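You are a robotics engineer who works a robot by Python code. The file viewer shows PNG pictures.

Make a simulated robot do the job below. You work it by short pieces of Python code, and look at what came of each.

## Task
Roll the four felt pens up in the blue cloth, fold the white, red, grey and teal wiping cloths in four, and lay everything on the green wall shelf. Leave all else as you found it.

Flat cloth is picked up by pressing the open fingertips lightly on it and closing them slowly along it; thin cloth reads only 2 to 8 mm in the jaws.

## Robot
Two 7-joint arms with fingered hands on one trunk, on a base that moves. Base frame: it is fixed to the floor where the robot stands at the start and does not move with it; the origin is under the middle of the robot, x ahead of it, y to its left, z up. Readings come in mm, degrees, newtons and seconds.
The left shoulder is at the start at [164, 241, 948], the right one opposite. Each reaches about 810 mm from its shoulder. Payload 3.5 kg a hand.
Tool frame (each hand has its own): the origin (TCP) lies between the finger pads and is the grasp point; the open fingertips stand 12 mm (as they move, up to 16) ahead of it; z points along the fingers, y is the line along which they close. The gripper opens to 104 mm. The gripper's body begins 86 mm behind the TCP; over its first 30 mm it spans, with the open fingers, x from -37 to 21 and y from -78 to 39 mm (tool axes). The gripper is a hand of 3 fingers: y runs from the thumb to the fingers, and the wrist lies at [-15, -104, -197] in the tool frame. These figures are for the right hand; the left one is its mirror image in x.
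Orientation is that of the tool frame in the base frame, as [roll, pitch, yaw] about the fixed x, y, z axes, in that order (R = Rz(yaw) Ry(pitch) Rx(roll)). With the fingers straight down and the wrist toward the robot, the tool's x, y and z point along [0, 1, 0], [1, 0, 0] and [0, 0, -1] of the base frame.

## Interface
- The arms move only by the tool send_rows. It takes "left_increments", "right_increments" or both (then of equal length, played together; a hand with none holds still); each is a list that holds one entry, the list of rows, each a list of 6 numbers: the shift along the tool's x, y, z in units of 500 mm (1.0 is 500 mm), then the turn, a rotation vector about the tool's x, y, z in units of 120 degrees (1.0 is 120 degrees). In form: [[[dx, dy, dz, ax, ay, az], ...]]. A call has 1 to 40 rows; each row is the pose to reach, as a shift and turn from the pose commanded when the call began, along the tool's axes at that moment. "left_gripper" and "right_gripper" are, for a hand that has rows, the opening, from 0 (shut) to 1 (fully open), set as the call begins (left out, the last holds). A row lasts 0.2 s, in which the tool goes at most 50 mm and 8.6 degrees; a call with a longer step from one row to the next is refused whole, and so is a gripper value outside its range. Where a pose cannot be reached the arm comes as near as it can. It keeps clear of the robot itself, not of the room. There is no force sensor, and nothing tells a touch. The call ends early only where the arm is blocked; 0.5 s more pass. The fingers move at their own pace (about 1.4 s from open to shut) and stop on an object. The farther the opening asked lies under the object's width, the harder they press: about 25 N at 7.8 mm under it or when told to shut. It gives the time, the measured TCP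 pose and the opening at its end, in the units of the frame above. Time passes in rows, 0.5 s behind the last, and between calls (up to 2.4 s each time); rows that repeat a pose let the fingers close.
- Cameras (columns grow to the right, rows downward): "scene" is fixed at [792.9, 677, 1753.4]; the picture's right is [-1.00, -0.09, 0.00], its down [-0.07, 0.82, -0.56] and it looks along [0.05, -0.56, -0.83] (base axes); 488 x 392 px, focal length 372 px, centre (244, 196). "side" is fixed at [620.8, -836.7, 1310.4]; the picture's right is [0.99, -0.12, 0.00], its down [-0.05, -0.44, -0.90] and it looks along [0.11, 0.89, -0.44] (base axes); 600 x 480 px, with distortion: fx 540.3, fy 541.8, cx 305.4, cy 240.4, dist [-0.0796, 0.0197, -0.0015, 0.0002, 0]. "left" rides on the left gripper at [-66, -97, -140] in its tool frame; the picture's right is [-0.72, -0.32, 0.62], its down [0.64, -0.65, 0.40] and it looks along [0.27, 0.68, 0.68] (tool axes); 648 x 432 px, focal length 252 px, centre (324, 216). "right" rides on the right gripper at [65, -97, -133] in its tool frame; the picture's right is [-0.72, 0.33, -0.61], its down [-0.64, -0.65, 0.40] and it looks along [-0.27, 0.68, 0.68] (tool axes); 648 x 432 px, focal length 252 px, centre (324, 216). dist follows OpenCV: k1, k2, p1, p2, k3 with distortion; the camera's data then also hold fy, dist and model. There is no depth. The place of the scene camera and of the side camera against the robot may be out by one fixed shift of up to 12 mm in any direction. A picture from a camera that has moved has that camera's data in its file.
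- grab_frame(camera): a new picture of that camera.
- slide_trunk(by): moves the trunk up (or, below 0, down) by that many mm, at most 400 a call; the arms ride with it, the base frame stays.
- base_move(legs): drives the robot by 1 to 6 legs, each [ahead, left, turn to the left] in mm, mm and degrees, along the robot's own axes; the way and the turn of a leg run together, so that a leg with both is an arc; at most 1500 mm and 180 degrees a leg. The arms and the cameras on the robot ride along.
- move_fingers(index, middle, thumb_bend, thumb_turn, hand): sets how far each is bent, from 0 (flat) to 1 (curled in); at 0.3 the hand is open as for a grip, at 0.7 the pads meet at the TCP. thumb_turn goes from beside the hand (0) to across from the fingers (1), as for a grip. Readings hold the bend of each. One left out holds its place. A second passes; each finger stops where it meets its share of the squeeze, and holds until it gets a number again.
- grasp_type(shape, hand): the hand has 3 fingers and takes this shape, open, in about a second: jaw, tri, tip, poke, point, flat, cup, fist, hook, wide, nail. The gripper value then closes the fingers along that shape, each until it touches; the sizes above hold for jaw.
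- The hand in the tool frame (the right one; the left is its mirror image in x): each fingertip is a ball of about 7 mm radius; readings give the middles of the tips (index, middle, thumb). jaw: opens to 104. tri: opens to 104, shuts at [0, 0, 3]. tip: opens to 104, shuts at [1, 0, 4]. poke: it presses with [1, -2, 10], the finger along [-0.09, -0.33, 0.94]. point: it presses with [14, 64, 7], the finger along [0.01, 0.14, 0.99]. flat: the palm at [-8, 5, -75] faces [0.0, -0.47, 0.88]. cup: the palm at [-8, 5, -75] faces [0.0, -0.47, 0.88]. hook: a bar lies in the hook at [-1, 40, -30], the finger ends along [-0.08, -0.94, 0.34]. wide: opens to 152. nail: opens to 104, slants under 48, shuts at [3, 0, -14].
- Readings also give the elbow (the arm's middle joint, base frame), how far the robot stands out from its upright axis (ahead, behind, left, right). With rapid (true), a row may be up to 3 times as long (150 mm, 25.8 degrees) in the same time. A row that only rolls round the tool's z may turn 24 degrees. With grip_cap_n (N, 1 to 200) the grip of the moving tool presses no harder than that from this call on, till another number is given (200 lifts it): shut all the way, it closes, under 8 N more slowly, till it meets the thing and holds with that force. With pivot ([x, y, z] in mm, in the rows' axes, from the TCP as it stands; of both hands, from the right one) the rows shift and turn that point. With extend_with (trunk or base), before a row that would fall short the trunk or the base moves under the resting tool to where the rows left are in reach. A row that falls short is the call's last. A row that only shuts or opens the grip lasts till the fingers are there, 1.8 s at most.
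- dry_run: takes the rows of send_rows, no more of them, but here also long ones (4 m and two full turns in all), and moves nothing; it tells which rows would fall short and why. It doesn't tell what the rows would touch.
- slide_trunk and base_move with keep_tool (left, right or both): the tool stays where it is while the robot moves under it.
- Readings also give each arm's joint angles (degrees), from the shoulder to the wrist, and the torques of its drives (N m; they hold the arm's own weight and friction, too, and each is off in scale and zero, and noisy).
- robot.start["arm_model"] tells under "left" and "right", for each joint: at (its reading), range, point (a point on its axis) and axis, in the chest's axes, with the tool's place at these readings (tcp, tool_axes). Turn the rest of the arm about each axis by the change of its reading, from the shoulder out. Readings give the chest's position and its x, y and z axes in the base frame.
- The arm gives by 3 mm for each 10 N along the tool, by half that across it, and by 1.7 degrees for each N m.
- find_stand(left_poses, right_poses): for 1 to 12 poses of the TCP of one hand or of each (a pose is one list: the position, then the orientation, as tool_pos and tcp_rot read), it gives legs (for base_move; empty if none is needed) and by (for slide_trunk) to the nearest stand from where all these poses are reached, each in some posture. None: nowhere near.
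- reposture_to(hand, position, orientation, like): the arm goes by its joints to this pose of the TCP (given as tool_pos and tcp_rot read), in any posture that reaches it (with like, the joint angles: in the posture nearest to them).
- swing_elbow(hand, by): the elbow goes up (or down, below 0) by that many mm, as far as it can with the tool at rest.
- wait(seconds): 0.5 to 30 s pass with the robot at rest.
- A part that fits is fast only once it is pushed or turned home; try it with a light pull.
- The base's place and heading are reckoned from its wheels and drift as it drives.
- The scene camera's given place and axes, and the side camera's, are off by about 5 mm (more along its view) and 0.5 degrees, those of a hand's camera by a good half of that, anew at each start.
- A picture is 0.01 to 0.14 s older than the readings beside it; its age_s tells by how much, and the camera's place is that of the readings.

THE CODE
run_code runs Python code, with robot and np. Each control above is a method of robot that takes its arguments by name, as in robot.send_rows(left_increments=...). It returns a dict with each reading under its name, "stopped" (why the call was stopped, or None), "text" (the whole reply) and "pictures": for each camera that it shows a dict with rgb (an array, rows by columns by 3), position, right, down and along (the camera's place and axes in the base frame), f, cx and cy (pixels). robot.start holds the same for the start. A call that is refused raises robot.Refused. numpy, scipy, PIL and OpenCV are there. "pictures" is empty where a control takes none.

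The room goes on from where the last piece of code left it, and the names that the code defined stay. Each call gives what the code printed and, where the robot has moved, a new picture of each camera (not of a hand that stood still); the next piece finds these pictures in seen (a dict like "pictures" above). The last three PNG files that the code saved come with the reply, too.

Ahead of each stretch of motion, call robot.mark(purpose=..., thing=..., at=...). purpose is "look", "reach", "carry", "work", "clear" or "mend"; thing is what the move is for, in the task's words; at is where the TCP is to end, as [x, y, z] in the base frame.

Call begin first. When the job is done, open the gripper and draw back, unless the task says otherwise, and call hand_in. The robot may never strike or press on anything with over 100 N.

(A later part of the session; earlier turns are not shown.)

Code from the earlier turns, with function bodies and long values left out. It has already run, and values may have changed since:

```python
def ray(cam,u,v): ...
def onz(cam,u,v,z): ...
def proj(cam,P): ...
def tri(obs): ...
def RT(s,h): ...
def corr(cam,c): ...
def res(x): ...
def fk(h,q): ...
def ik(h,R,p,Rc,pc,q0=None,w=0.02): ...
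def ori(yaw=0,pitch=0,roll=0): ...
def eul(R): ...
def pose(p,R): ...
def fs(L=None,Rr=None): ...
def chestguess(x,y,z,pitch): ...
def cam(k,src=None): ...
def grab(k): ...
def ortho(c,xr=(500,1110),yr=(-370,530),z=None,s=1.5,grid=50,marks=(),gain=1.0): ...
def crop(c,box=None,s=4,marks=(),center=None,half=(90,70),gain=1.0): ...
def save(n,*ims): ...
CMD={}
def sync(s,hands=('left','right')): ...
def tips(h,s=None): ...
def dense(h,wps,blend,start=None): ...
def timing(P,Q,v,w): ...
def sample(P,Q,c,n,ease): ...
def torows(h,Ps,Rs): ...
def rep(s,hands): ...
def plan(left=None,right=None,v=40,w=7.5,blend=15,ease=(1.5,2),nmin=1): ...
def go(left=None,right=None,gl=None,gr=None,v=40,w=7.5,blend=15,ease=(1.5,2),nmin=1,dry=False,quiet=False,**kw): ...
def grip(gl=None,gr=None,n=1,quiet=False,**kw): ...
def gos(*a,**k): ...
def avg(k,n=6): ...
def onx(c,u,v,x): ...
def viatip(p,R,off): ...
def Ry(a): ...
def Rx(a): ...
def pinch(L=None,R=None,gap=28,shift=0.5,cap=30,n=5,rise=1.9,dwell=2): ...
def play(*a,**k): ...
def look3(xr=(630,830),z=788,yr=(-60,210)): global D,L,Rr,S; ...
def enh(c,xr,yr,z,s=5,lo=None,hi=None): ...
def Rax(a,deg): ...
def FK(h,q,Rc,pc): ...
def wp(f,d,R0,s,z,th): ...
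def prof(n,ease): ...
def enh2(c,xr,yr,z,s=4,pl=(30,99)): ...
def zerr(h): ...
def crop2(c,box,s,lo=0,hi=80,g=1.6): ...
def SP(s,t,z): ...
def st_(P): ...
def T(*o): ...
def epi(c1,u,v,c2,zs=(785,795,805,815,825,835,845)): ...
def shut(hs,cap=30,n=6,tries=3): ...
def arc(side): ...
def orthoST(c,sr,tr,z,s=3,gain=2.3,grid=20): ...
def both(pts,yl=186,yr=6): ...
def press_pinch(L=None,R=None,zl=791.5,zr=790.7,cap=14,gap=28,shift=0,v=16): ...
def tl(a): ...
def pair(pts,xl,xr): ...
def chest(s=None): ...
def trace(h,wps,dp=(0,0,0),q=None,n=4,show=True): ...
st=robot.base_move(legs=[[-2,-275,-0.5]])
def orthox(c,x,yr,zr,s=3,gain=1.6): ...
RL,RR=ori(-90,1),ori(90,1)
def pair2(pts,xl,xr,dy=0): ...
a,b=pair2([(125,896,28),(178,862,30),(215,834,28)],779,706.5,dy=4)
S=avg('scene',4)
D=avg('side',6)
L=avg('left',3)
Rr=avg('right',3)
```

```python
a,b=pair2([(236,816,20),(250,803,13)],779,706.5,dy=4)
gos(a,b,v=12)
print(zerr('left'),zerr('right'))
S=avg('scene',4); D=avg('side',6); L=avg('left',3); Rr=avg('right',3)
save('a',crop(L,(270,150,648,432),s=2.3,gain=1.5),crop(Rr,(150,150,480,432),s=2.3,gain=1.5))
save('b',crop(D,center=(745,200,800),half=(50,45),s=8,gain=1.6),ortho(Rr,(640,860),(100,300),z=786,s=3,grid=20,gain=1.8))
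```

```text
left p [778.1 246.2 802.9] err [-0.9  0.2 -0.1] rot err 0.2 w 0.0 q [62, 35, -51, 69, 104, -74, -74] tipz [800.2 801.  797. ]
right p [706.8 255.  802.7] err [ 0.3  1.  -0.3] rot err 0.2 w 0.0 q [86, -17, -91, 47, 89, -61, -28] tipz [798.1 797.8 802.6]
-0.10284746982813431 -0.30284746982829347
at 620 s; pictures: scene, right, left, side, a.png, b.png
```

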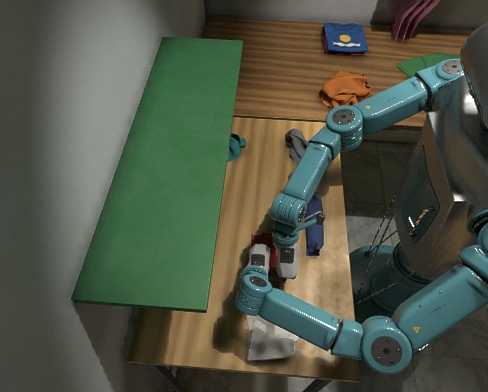

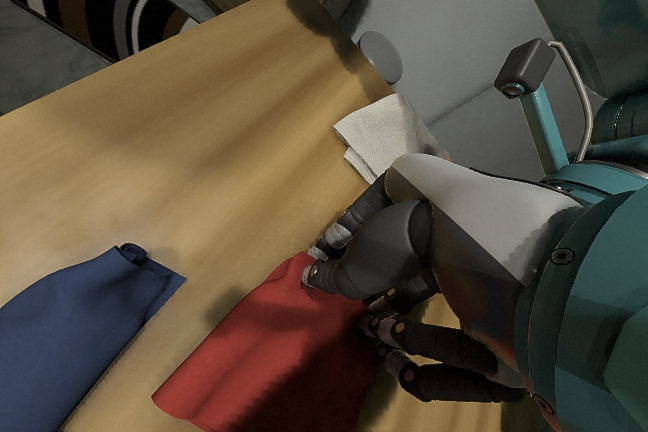

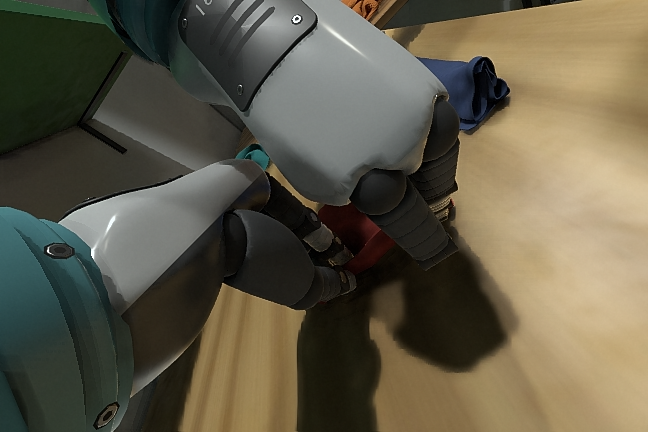

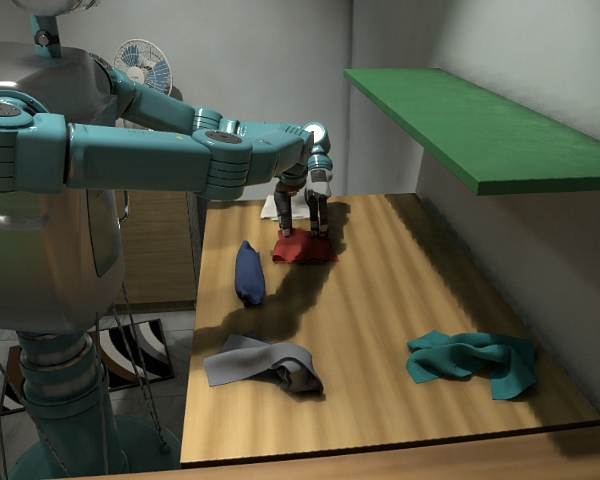

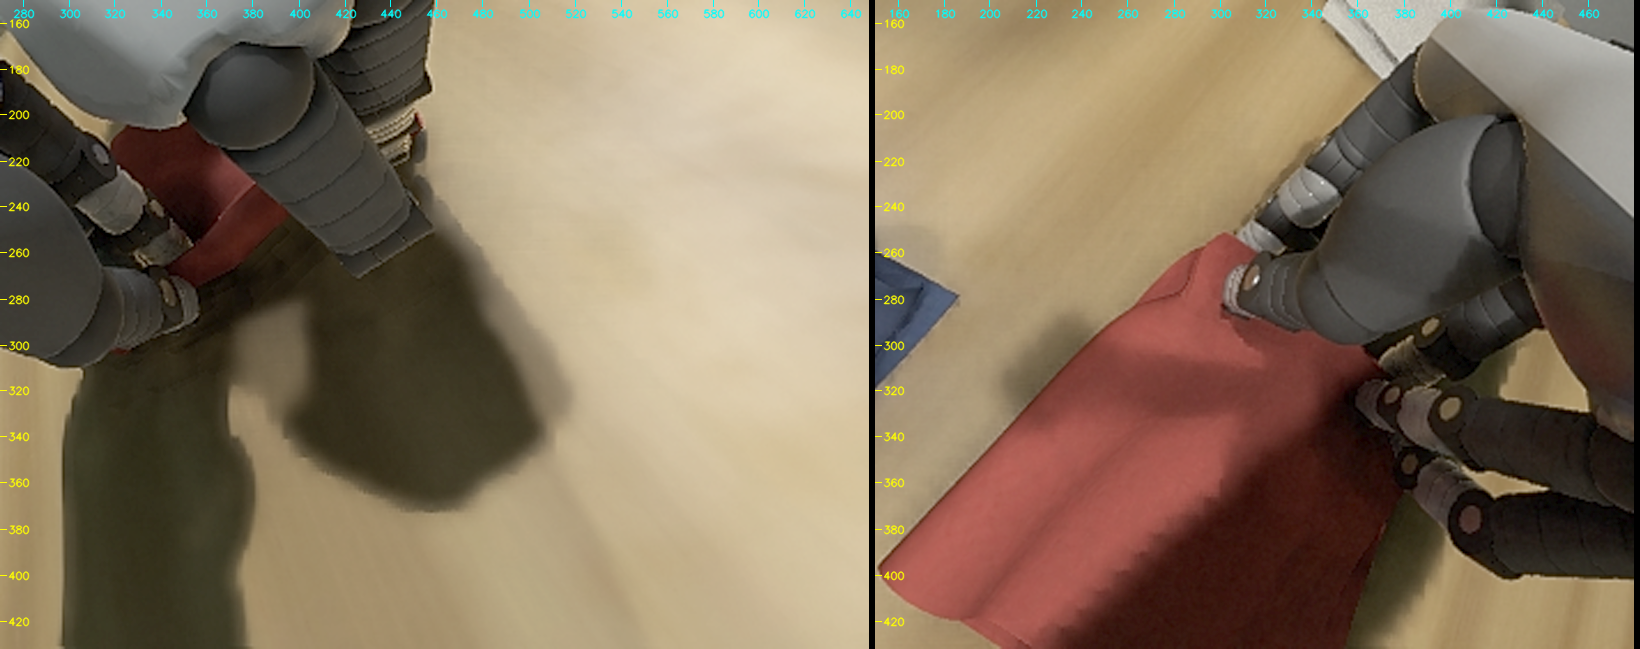

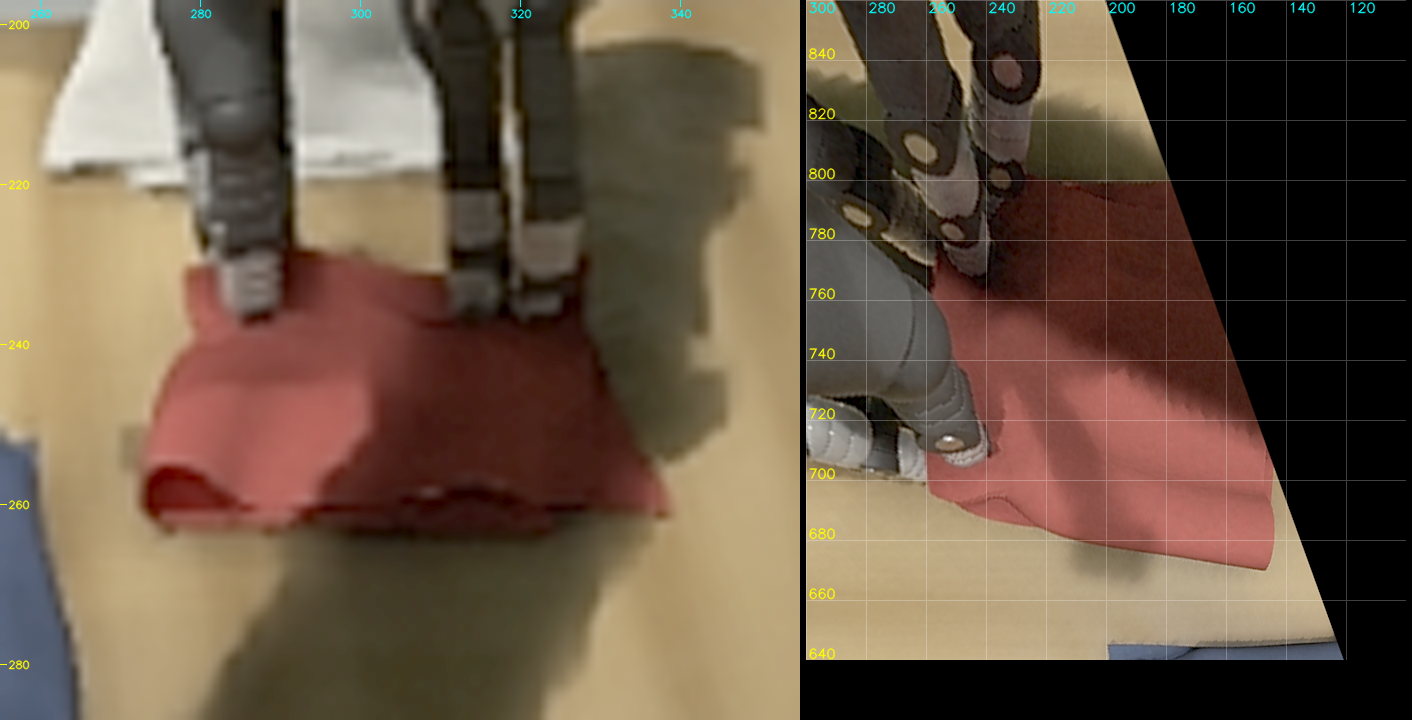

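```python
robot.mark(purpose='clear',thing='red wiping cloth',at=[779,255,870])
a,b=pair2([(258,805,13)],779,706.5,dy=4)
go(a,b,gl=40,gr=40,v=4,nmin=3,quiet=True)
a,b=pair2([(261,825,10),(250,870,4)],779,703,dy=4)
gos(a,b,v=20)
S=avg('scene',4); D=avg('side',6); L=avg('left',3); Rr=avg('right',3)
save('a',ortho(L,(640,860),(100,320),z=786,s=3.2,grid=20,gain=1.8),ortho(Rr,(640,860),(100,320),z=786,s=3.2,grid=20,gain=1.8))
save('b',crop(D,center=(745,200,800),half=(50,45),s=8,gain=1.6),crop(Rr,(150,220,420,432),s=3,gain=1.6))
```

```text
left p [778.1 246.6 869.1] err [-0.9  0.6 -0.9] rot err 0.1 w 39.5 q [71, 37, -53, 78, 98, -80, -59] tipz [867.9 866.7 864.3]
right p [703.6 254.2 869.7] err [ 0.6  0.2 -0.3] rot err 0.3 w 39.5 q [91, -8, -87, 64, 91, -58, -22] tipz [865.1 864.6 868.8]
at 623 s; pictures: scene, right, left, side, a.png, b.png
```

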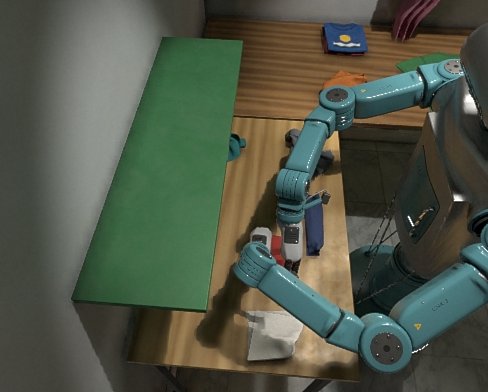

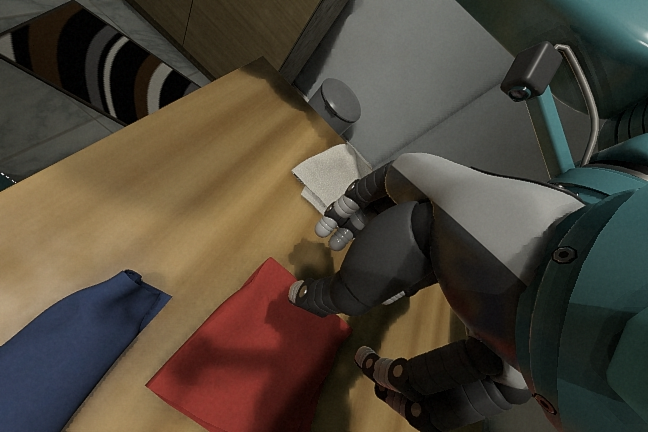

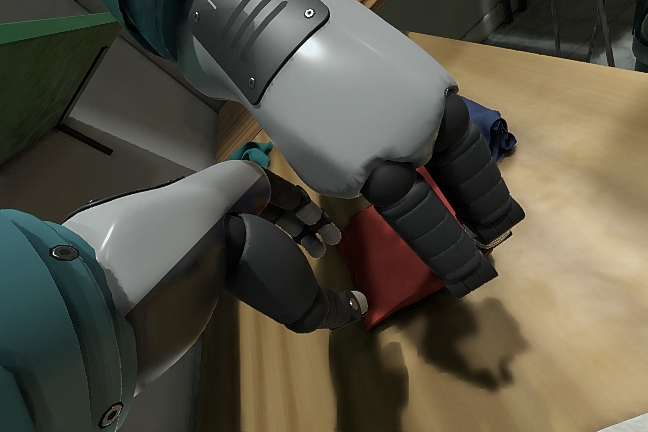

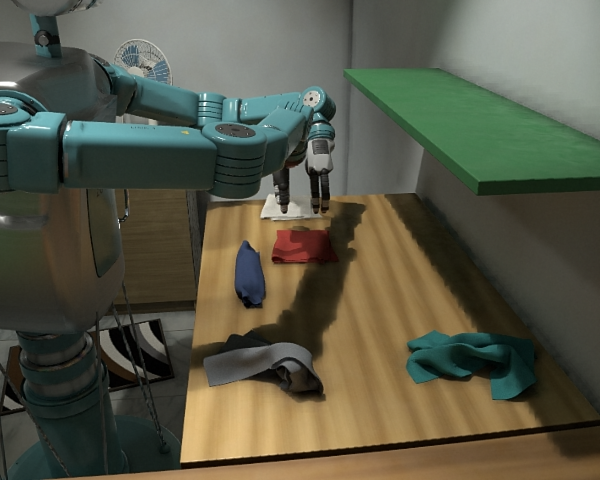

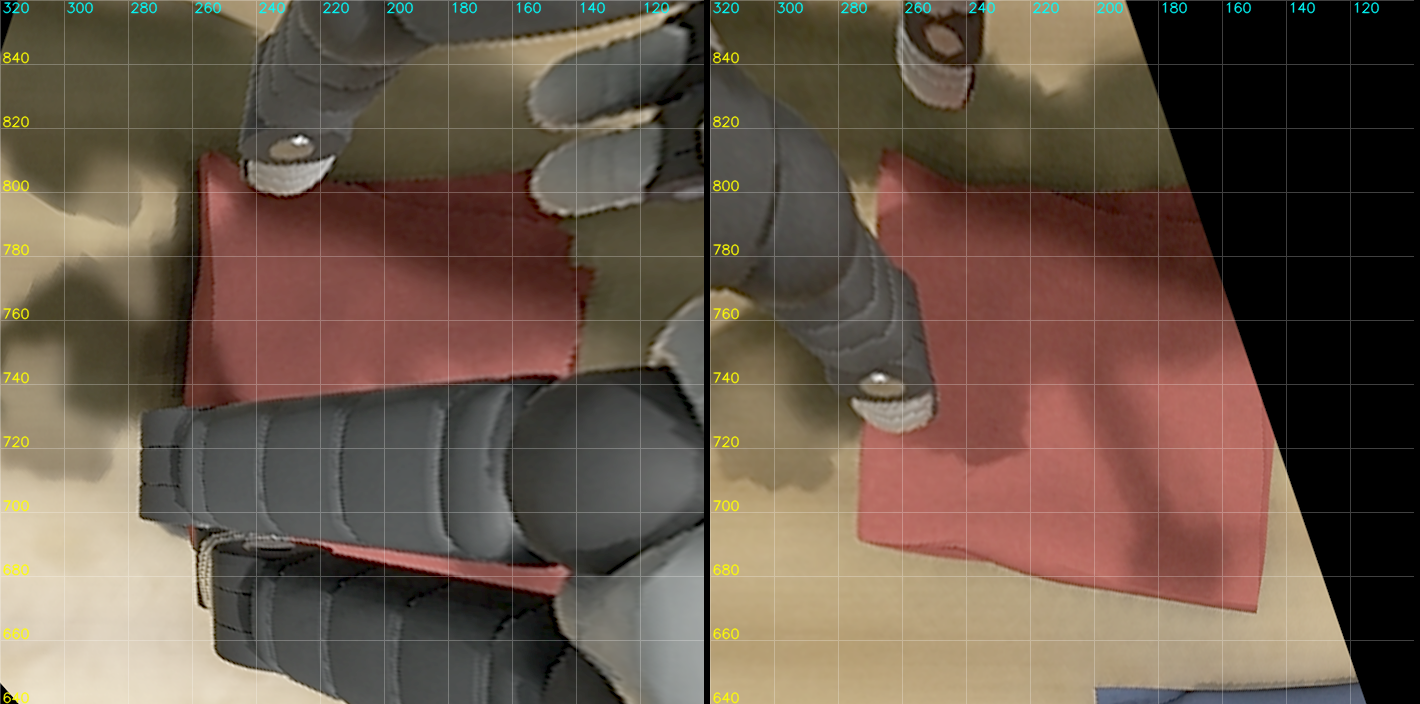

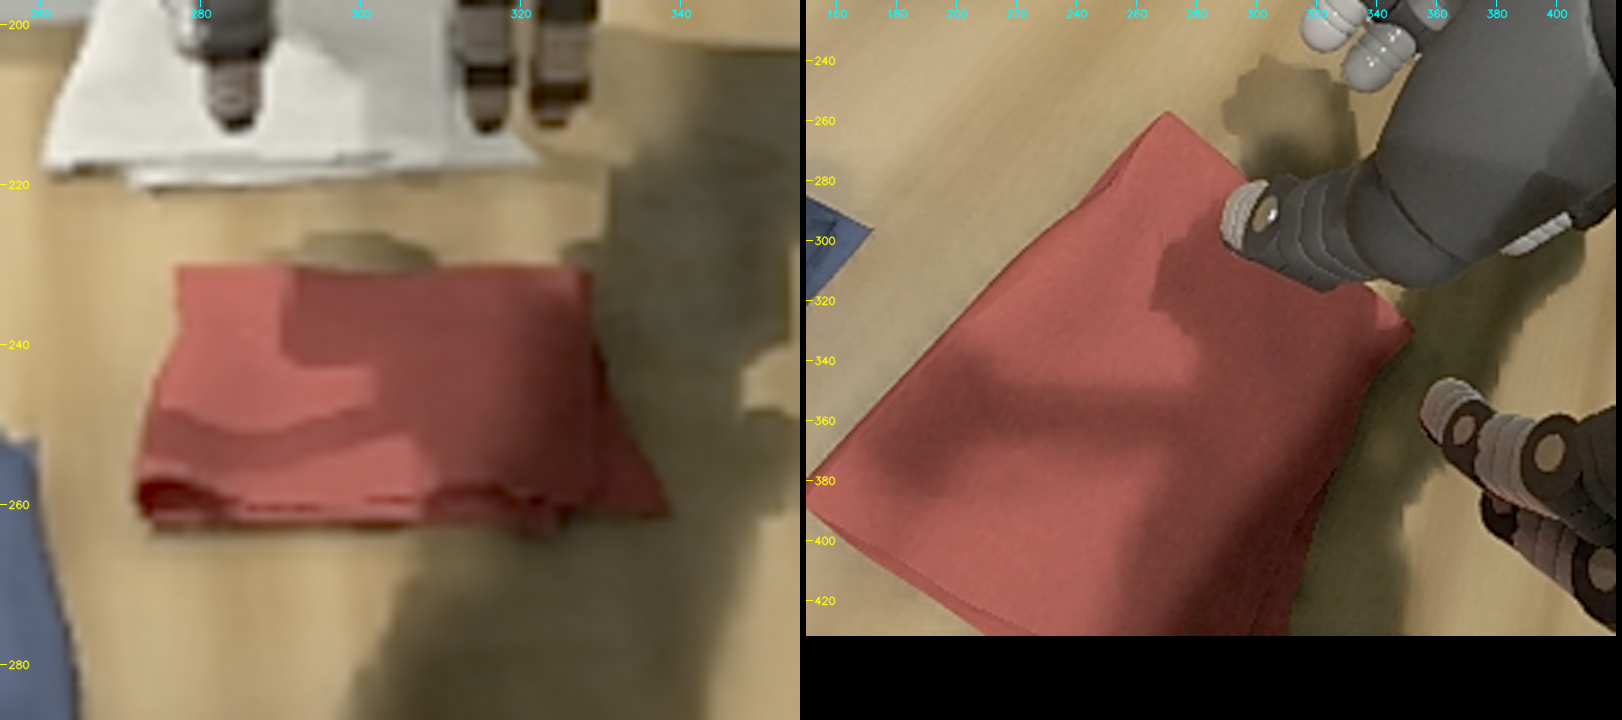

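```python
D=avg('side',16);S=avg('scene',12)
save('a',crop2(D,(195,320,335,410),10,0,200,1.3))
save('b',crop2(D,(395,320,545,410),10,0,170,1.3))
save('c',crop2(S,(270,115,350,190),11,0,200,1.3))
```

```text
at 623 s; pictures: a.png, b.png, c.png
```

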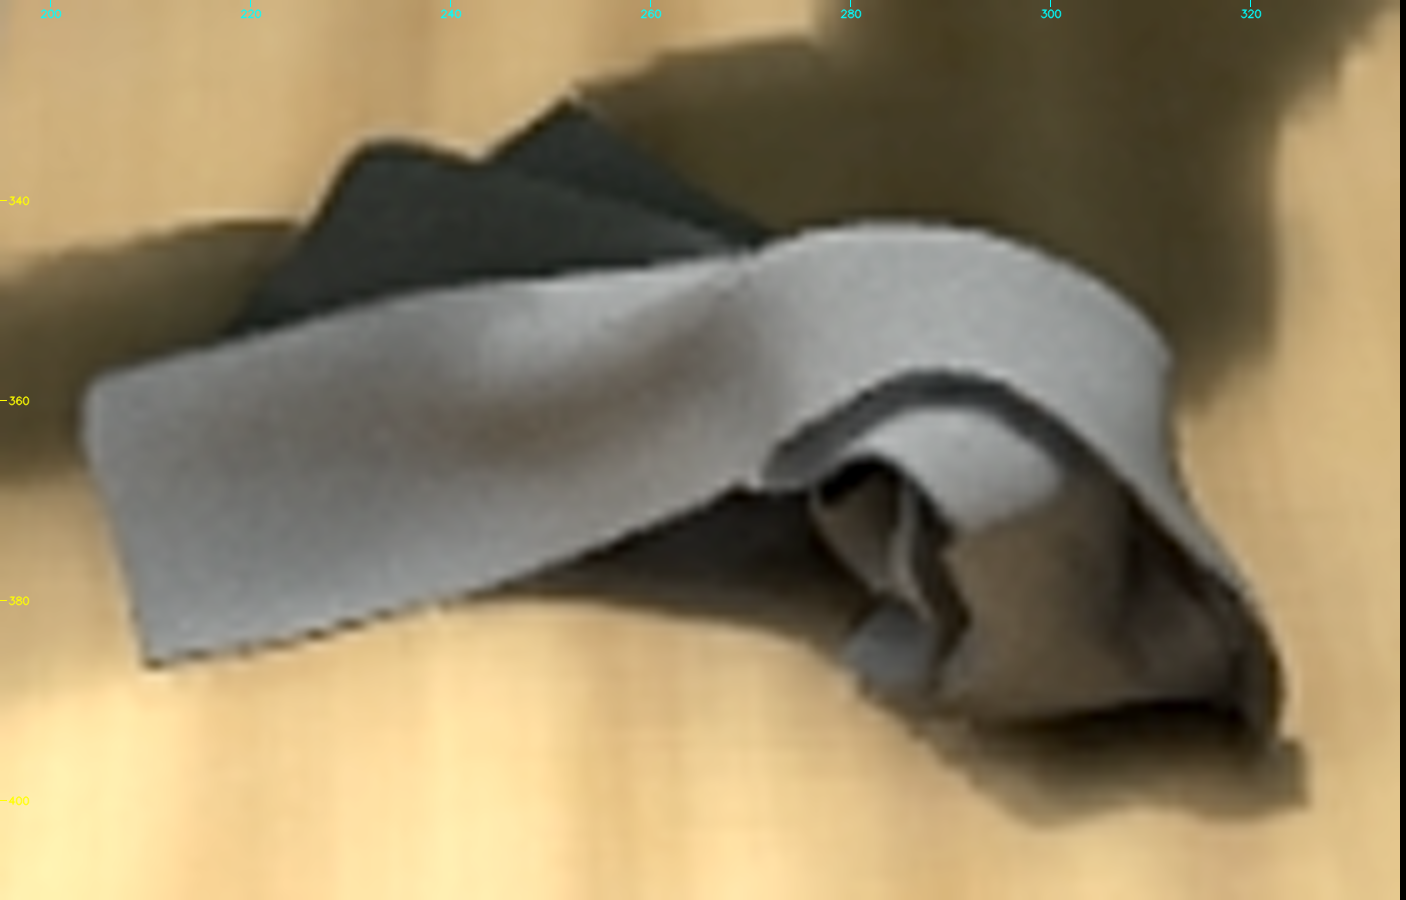

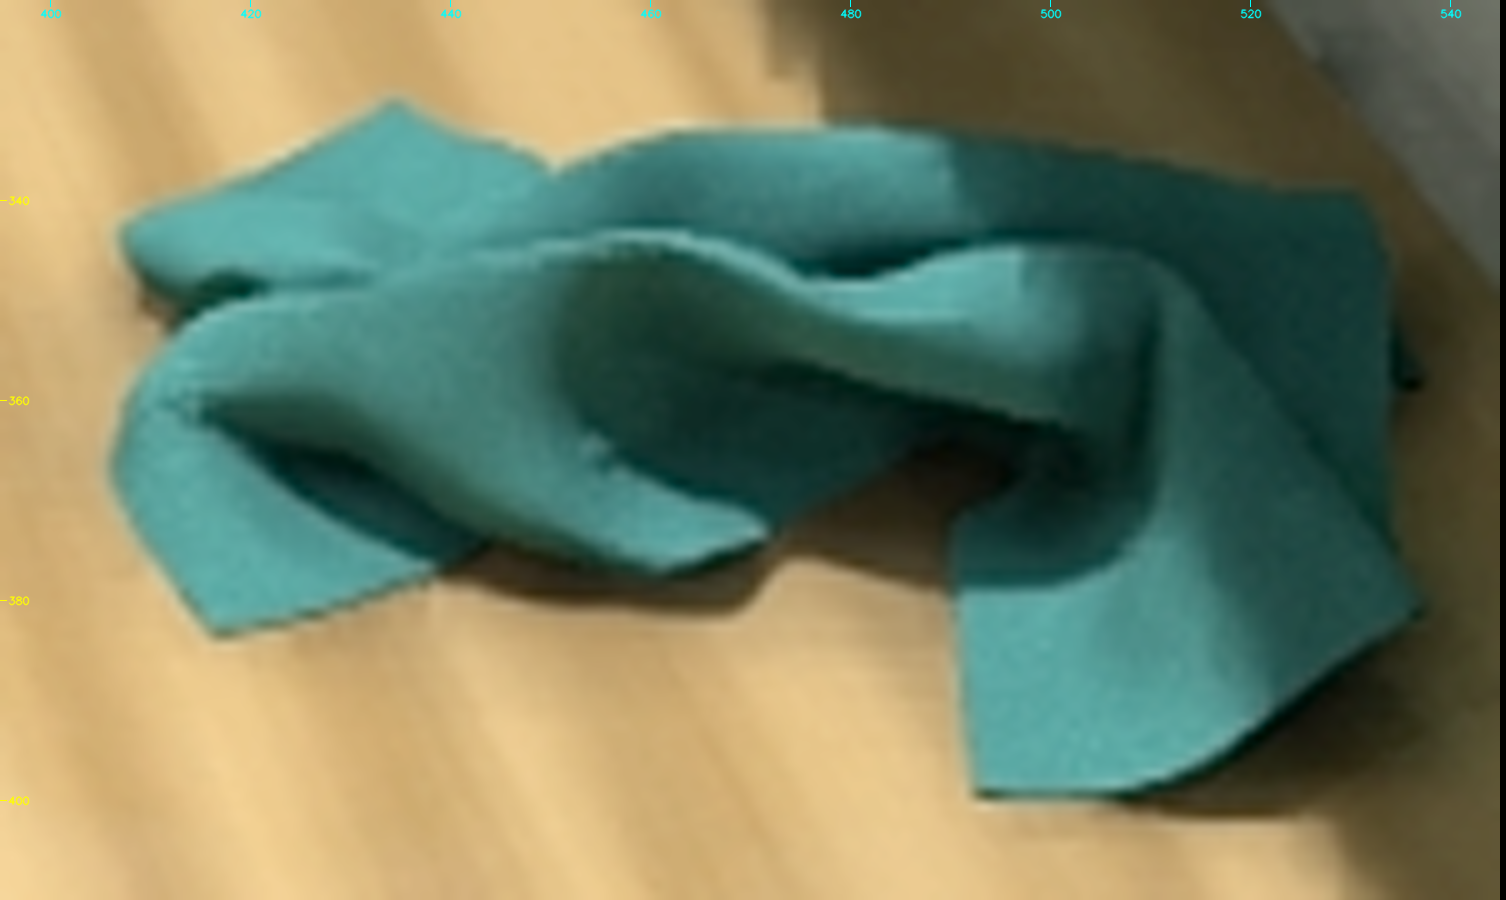

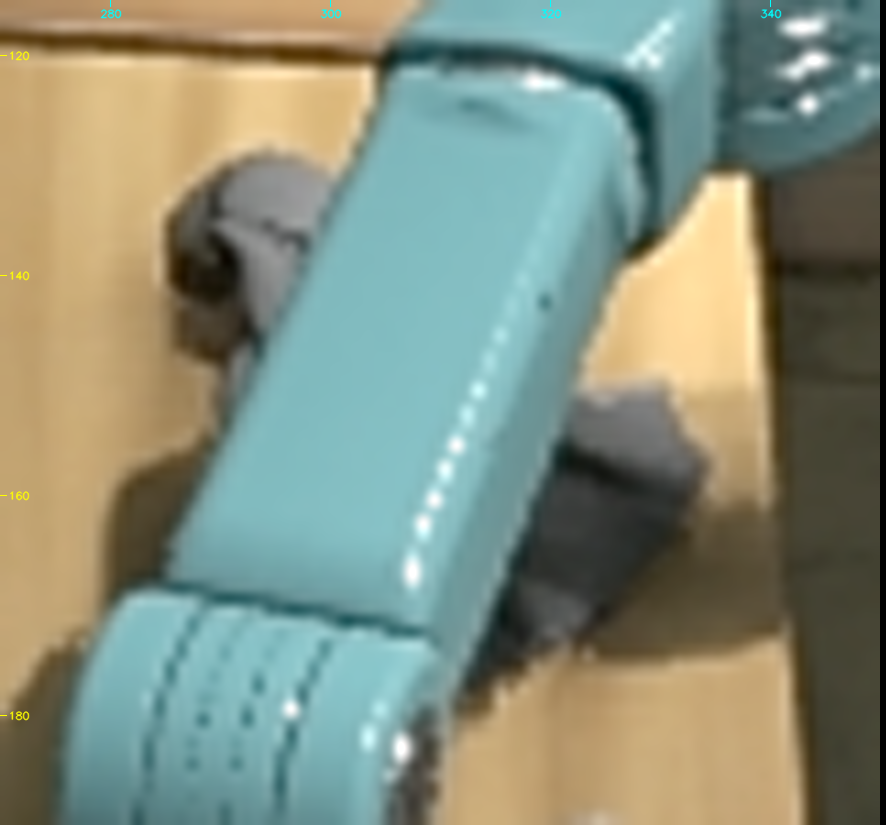

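```python
dp=(172-224.5,-70-80.5,0)
q0=[70,30,-65,115,22,-88,65]
trace('left',[((700,0,860),ori(-40,0)),((628,-105,792),ori(-45,.7)),((660,30,1015),ori(0,0)),((790,30,880),ori(0,0)),((690,30,798),ori(0,5)),((770,-75,792),ori(-90,0)),((775,100,803),ori(-90,15))],dp,q=q0)
trace('right',[((650,-200,860),ori(0,0)),((580,-208,792),ori(-8,.7)),((660,-180,1015),ori(0,0)),((790,-180,880),ori(0,0)),((690,-180,798),ori(0,5)),((695,-75,792),ori(90,0)),((700,105,803),ori(90,-15))],dp,q=q0)
print(st['stands out'])
```

```text
left [ 628. -105.  792.] q [ 67.  21. -80. 109.  35. -67.  42.] err 0.0 margin 35 elbow [504. 254. 973.] wrist [563. -19. 988.]
left [ 660.   30. 1015.] q [121.  35. -95. 122.  70. -85.  89.] err 0.0 margin 22 elbow [ 507.  321. 1220.] wrist [ 556.   45. 1212.]
left [790.  30. 880.] q [ 90.  27. -85.  91.  47. -75.  69.] err 0.0 margin 40 elbow [ 537.  282. 1082.] wrist [ 686.   45. 1077.]
left [690.  30. 798.] q [ 69.  33. -82. 114.  20. -83.  81.] err 0.0 margin 30 elbow [489. 313. 993.] wrist [569.  45. 985.]
left [770. -75. 792.] q [ 78.   4. -67.  42.  92. -67. -63.] err 0.0 margin 27 elbow [ 543.  166. 1022.] wrist [785.  29. 989.]
left [775. 100. 803.] q [ 70.  24. -48.  43. 103. -81. -87.] err 0.0 margin 34 elbow [ 513.  274. 1001.] wrist [790. 252. 967.]
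right [ 580. -208.  792.] q [ 71.  41. -94. 135.  20. -98. 101.] err 0.0 margin 9 elbow [ 473. -488. 1005.] wrist [ 472. -208.  988.]
right [ 660. -180. 1015.] q [121.  37. -95. 123.  70. -85.  88.] err 0.0 margin 21 elbow [ 505. -470. 1217.] wrist [ 556. -195. 1212.]
right [ 790. -180.  880.] q [ 90.  29. -85.  93.  47. -74.  68.] err 0.0 margin 41 elbow [ 535. -431. 1081.] wrist [ 686. -195. 1077.]
right [ 690. -180.  798.] q [ 68.  35. -81. 115.  20. -83.  80.] err 0.0 margin 29 elbow [ 485. -462.  993.] wrist [ 569. -195.  985.]
right [695. -75. 792.] q [ 72.  20. -71.  78.  85. -63. -43.] err 0.0 margin 43 elbow [ 522. -386.  995.] wrist [ 710. -180.  989.]
right [700. 105. 803.] q [ 87. -23. -90.  31.  92. -62. -40.] err 12.9 margin 0 elbow [ 520. -166. 1066.] wrist [ 702.   41. 1021.]
[620.0, 240.0, 480.0, 300.0]
at 623 s; pictures: none, as the robot has not moved
```

```python
robot.mark(purpose='reach',thing='grey wiping cloth',at=[630,-100,850])
st=robot.base_move(legs=[[-56,-148,-0.3]]);sync(st)
print(st['robot x, y, heading'],st['stopped'],CMD['left'][1],CMD['right'][1])
lw=[((715,60,872),ori(-75,2)),((668,-40,868),ori(-50,1)),((632,-88,850),ori(-42,1))]
rw=[((625,0,875),ori(62,0)),((600,-130,875),ori(20,1)),((585,-215,855),ori(-6,1))]
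gos(lw,rw,gl=28,gr=28,v=35,blend=25)
S=avg('scene',6); D=avg('side',6); L=avg('left',4); Rr=avg('right',4)
save('a',ortho(L,(520,760),(-300,-40),z=786,s=3,grid=20,gain=1.8),ortho(Rr,(520,760),(-300,-40),z=786,s=3,grid=20,gain=1.8))
save('b',crop(L,s=1.3,gain=1.6),crop(Rr,s=1.3,gain=1.6))
```

```text
[167.0, -72.1, -0.1] None [722.7  92.9 869. ] [648.  100.8 869.6]
left p [631.3 -87.9 849.7] err [-0.7  0.1 -0.3] rot err 0.1 w 29.1 q [64, 22, -67, 115, 37, -79, 38] tipz [846.4 846.  846.4]
right p [ 584.8 -215.5  855.4] err [-0.2 -0.5  0.4] rot err 0.3 w 27.4 q [83, 44, -93, 140, 33, -98, 100] tipz [851.9 851.4 852.4]
at 628 s; pictures: scene, right, left, side, a.png, b.png
```

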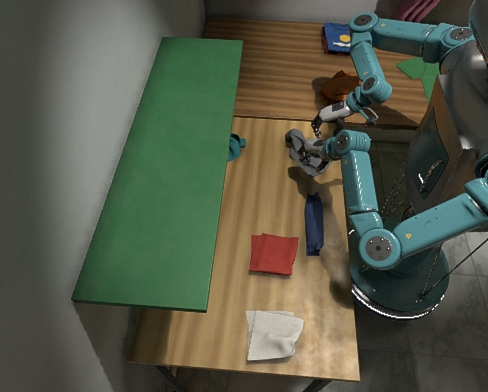

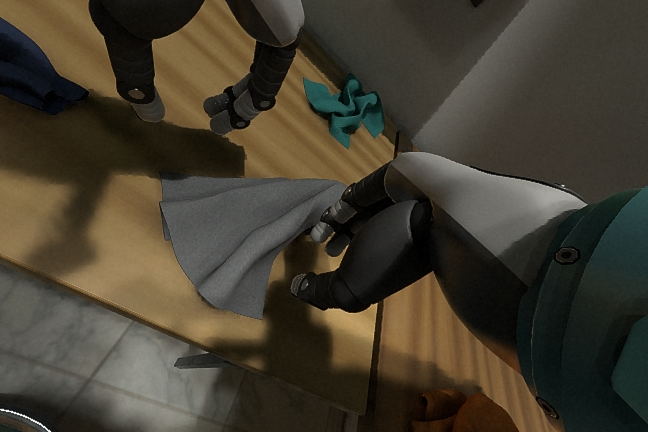

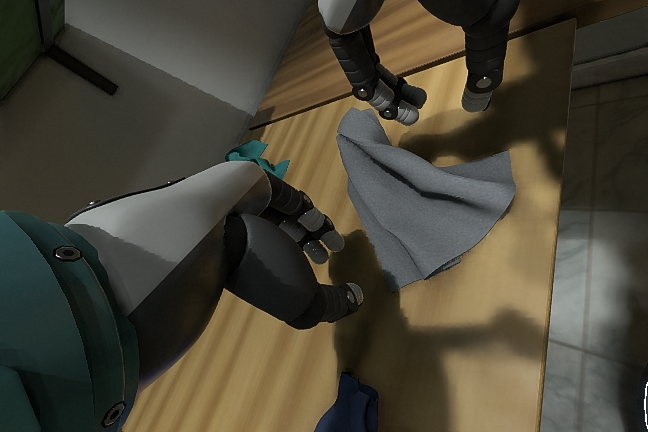

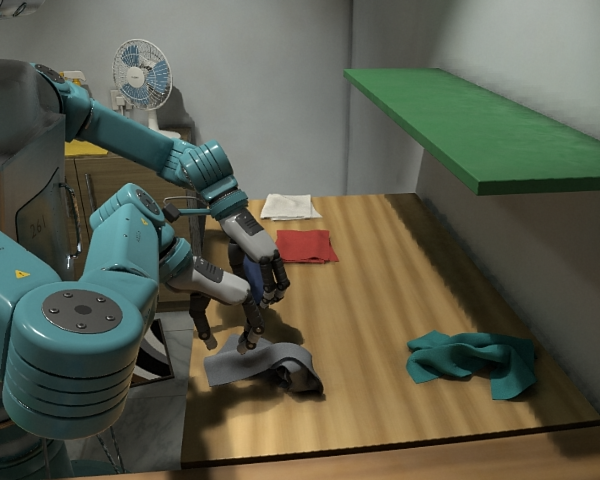

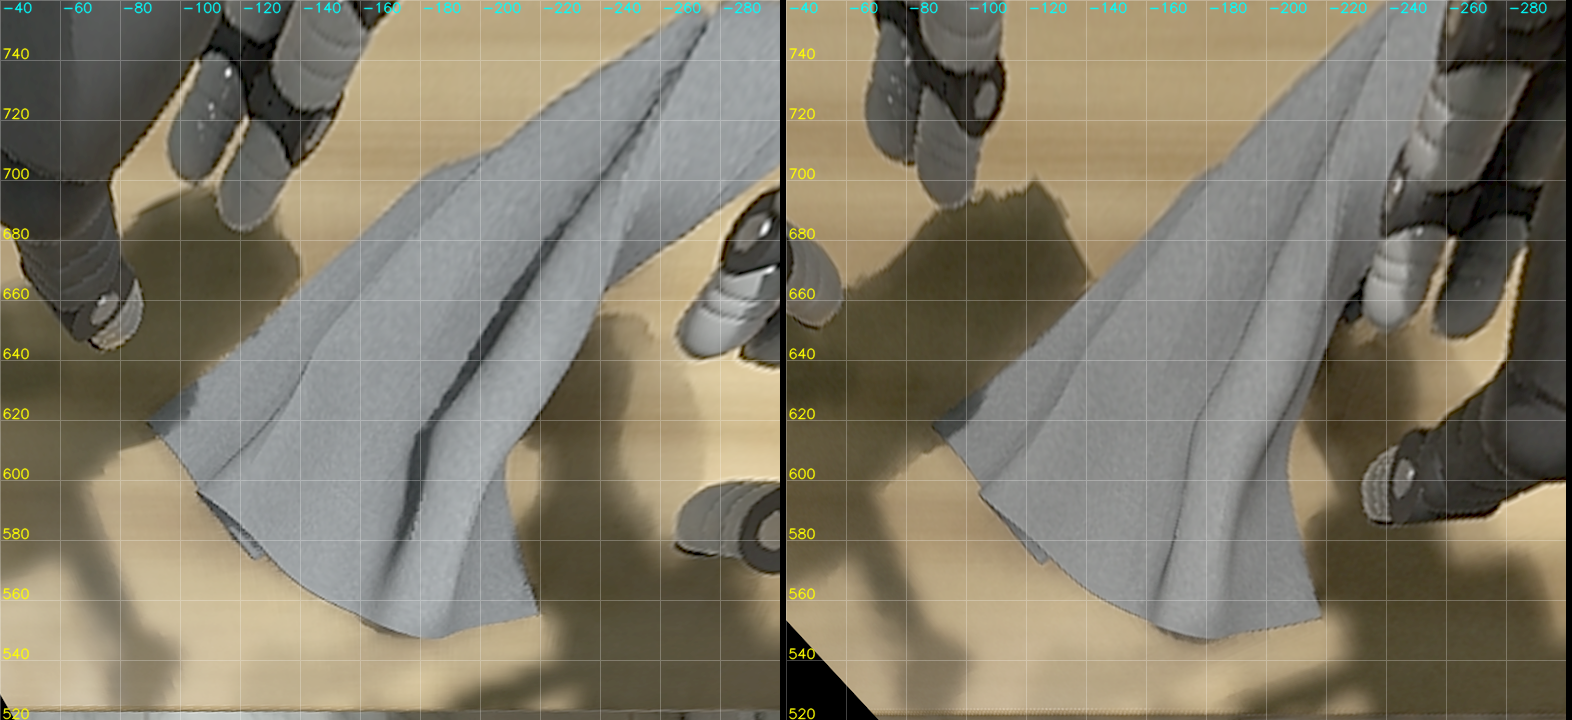

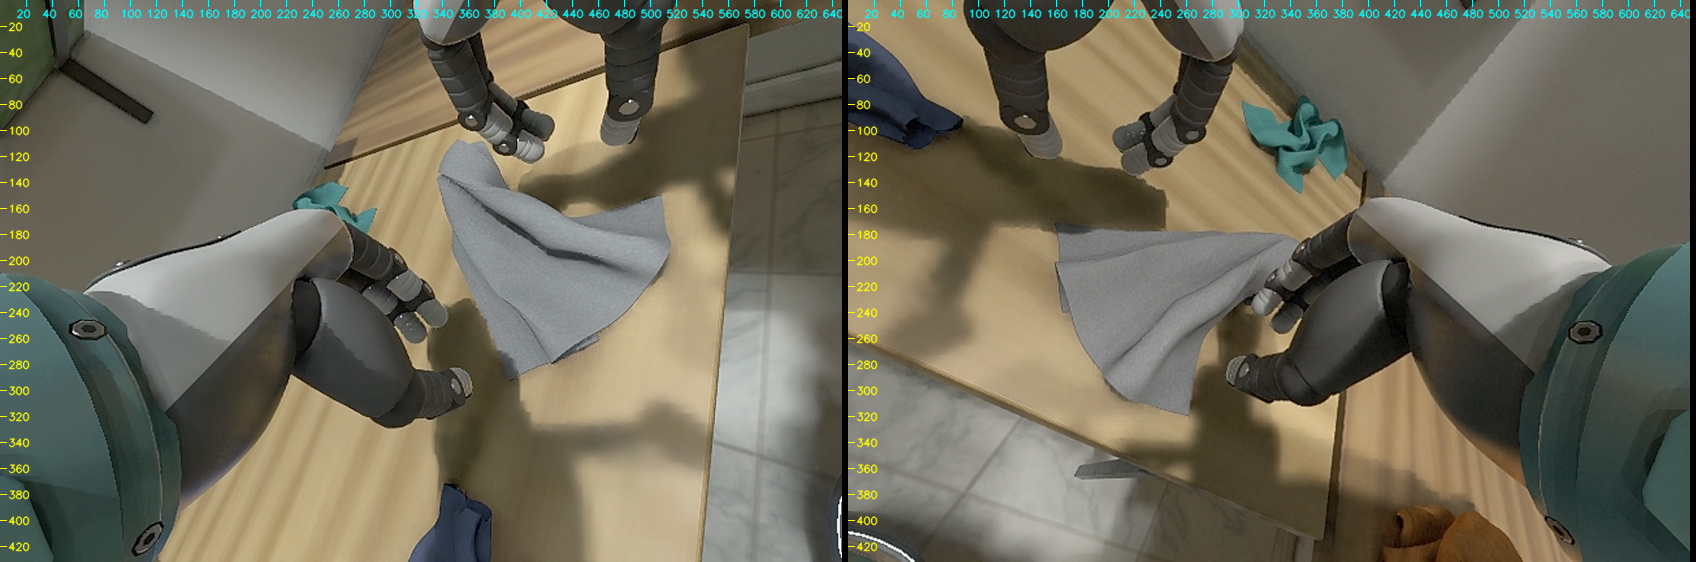

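```python
robot.mark(purpose='reach',thing='grey wiping cloth (left corner)',at=[630,-119,791])
RL=ori(-47,1)
press_pinch(((630.5,-119.5),RL),None,zl=791.2)
robot.mark(purpose='work',thing='grey wiping cloth (spread)',at=[640,-72,818])
go([((632,-114,808),RL),((640,-72,820),ori(-25,1))],None,v=12)
S=avg('scene',4); D=avg('side',4); L=avg('left',4); Rr=avg('right',4)
print(st['left_fingertips'])
save('a',ortho(L,(520,760),(-300,-40),z=783,s=3,grid=20,gain=1.8),ortho(Rr,(520,760),(-300,-40),z=783,s=3,grid=20,gain=1.8))
```

```text
above [np.float64(-0.2)] [29.1]
press [np.float64(2.4)]
left w 0.0 tips [[-6.6, 5.4, 5.6], [10.9, 4.1, 5.2], [0.0, -7.2, 3.7]] err [-0.1 -1.   1.3]
left p [640.1 -72.4 820. ] err [ 0.1 -0.4  0. ] rot err 0.2 w 0.0 q [59, 21, -68, 115, 24, -85, 51] tipz [814.5 814.9 816.2]
[[-6.6, 5.4, 5.6], [10.9, 4.1, 5.2], [0.0, -7.2, 3.7]]
at 635 s; pictures: scene, left, side, a.png
```

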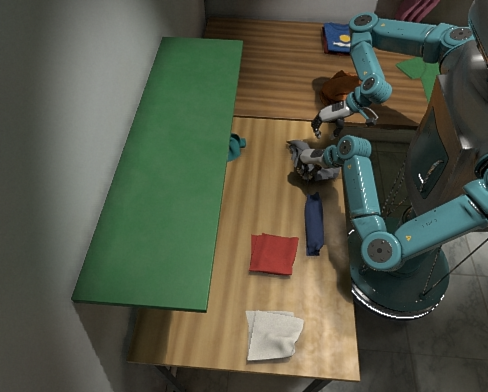

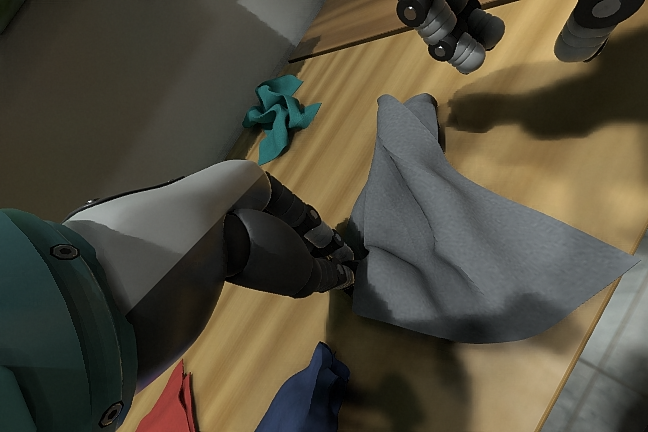

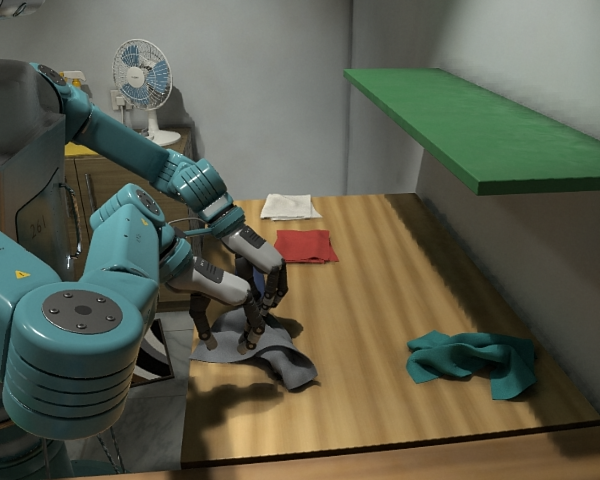

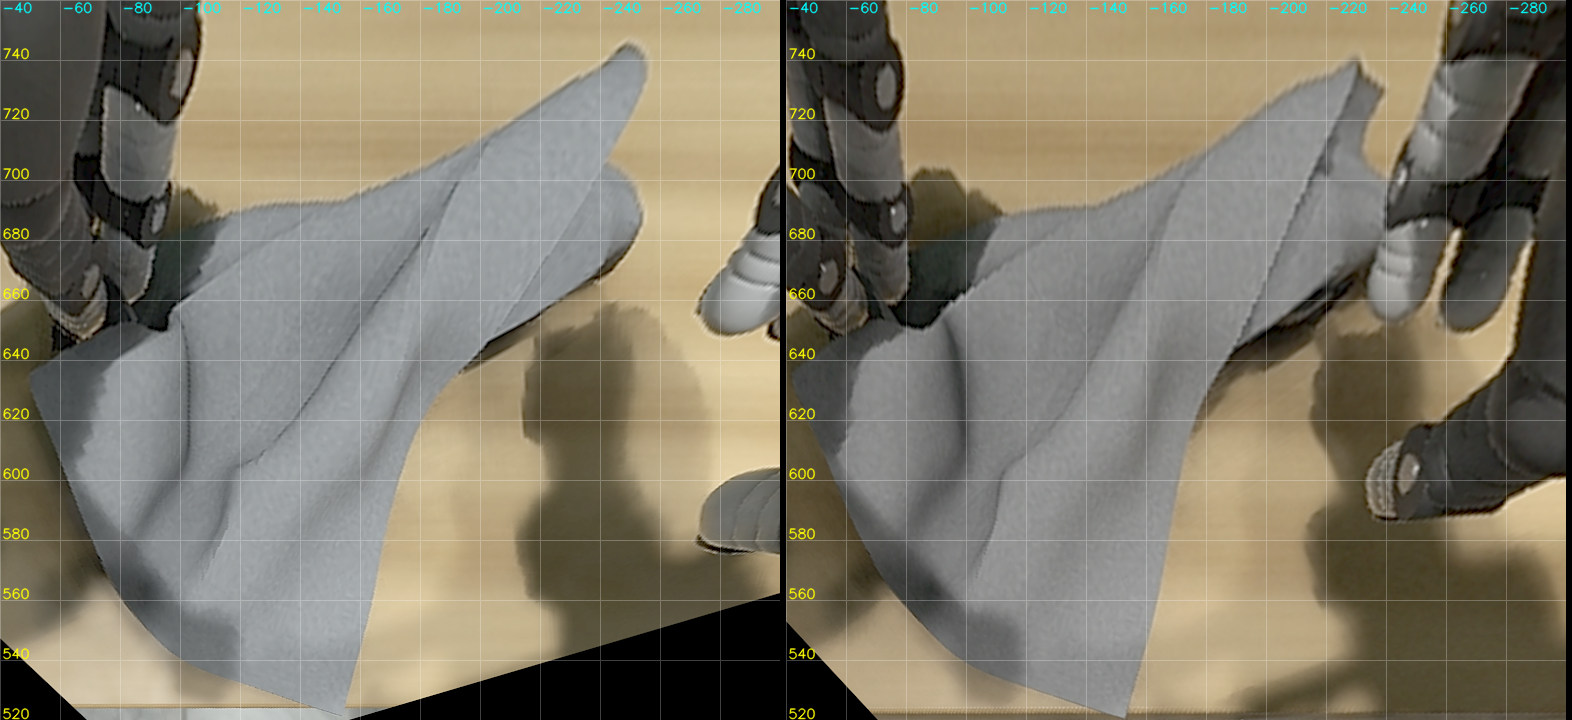

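```python
L=avg('left',8);Rr=avg('right',8);D=avg('side',8);S=avg('scene',8)
save('a',crop2(L,(300,200,430,340),6,0,150,1.7),crop(Rr,center=(640,-72,805),half=(60,65),s=6.5,gain=2))
save('b',crop2(D,(180,285,330,400),6,0,200,1.5),crop2(S,(280,135,350,195),10,0,200,1.5))
```

```text
at 635 s; pictures: a.png, b.png
```

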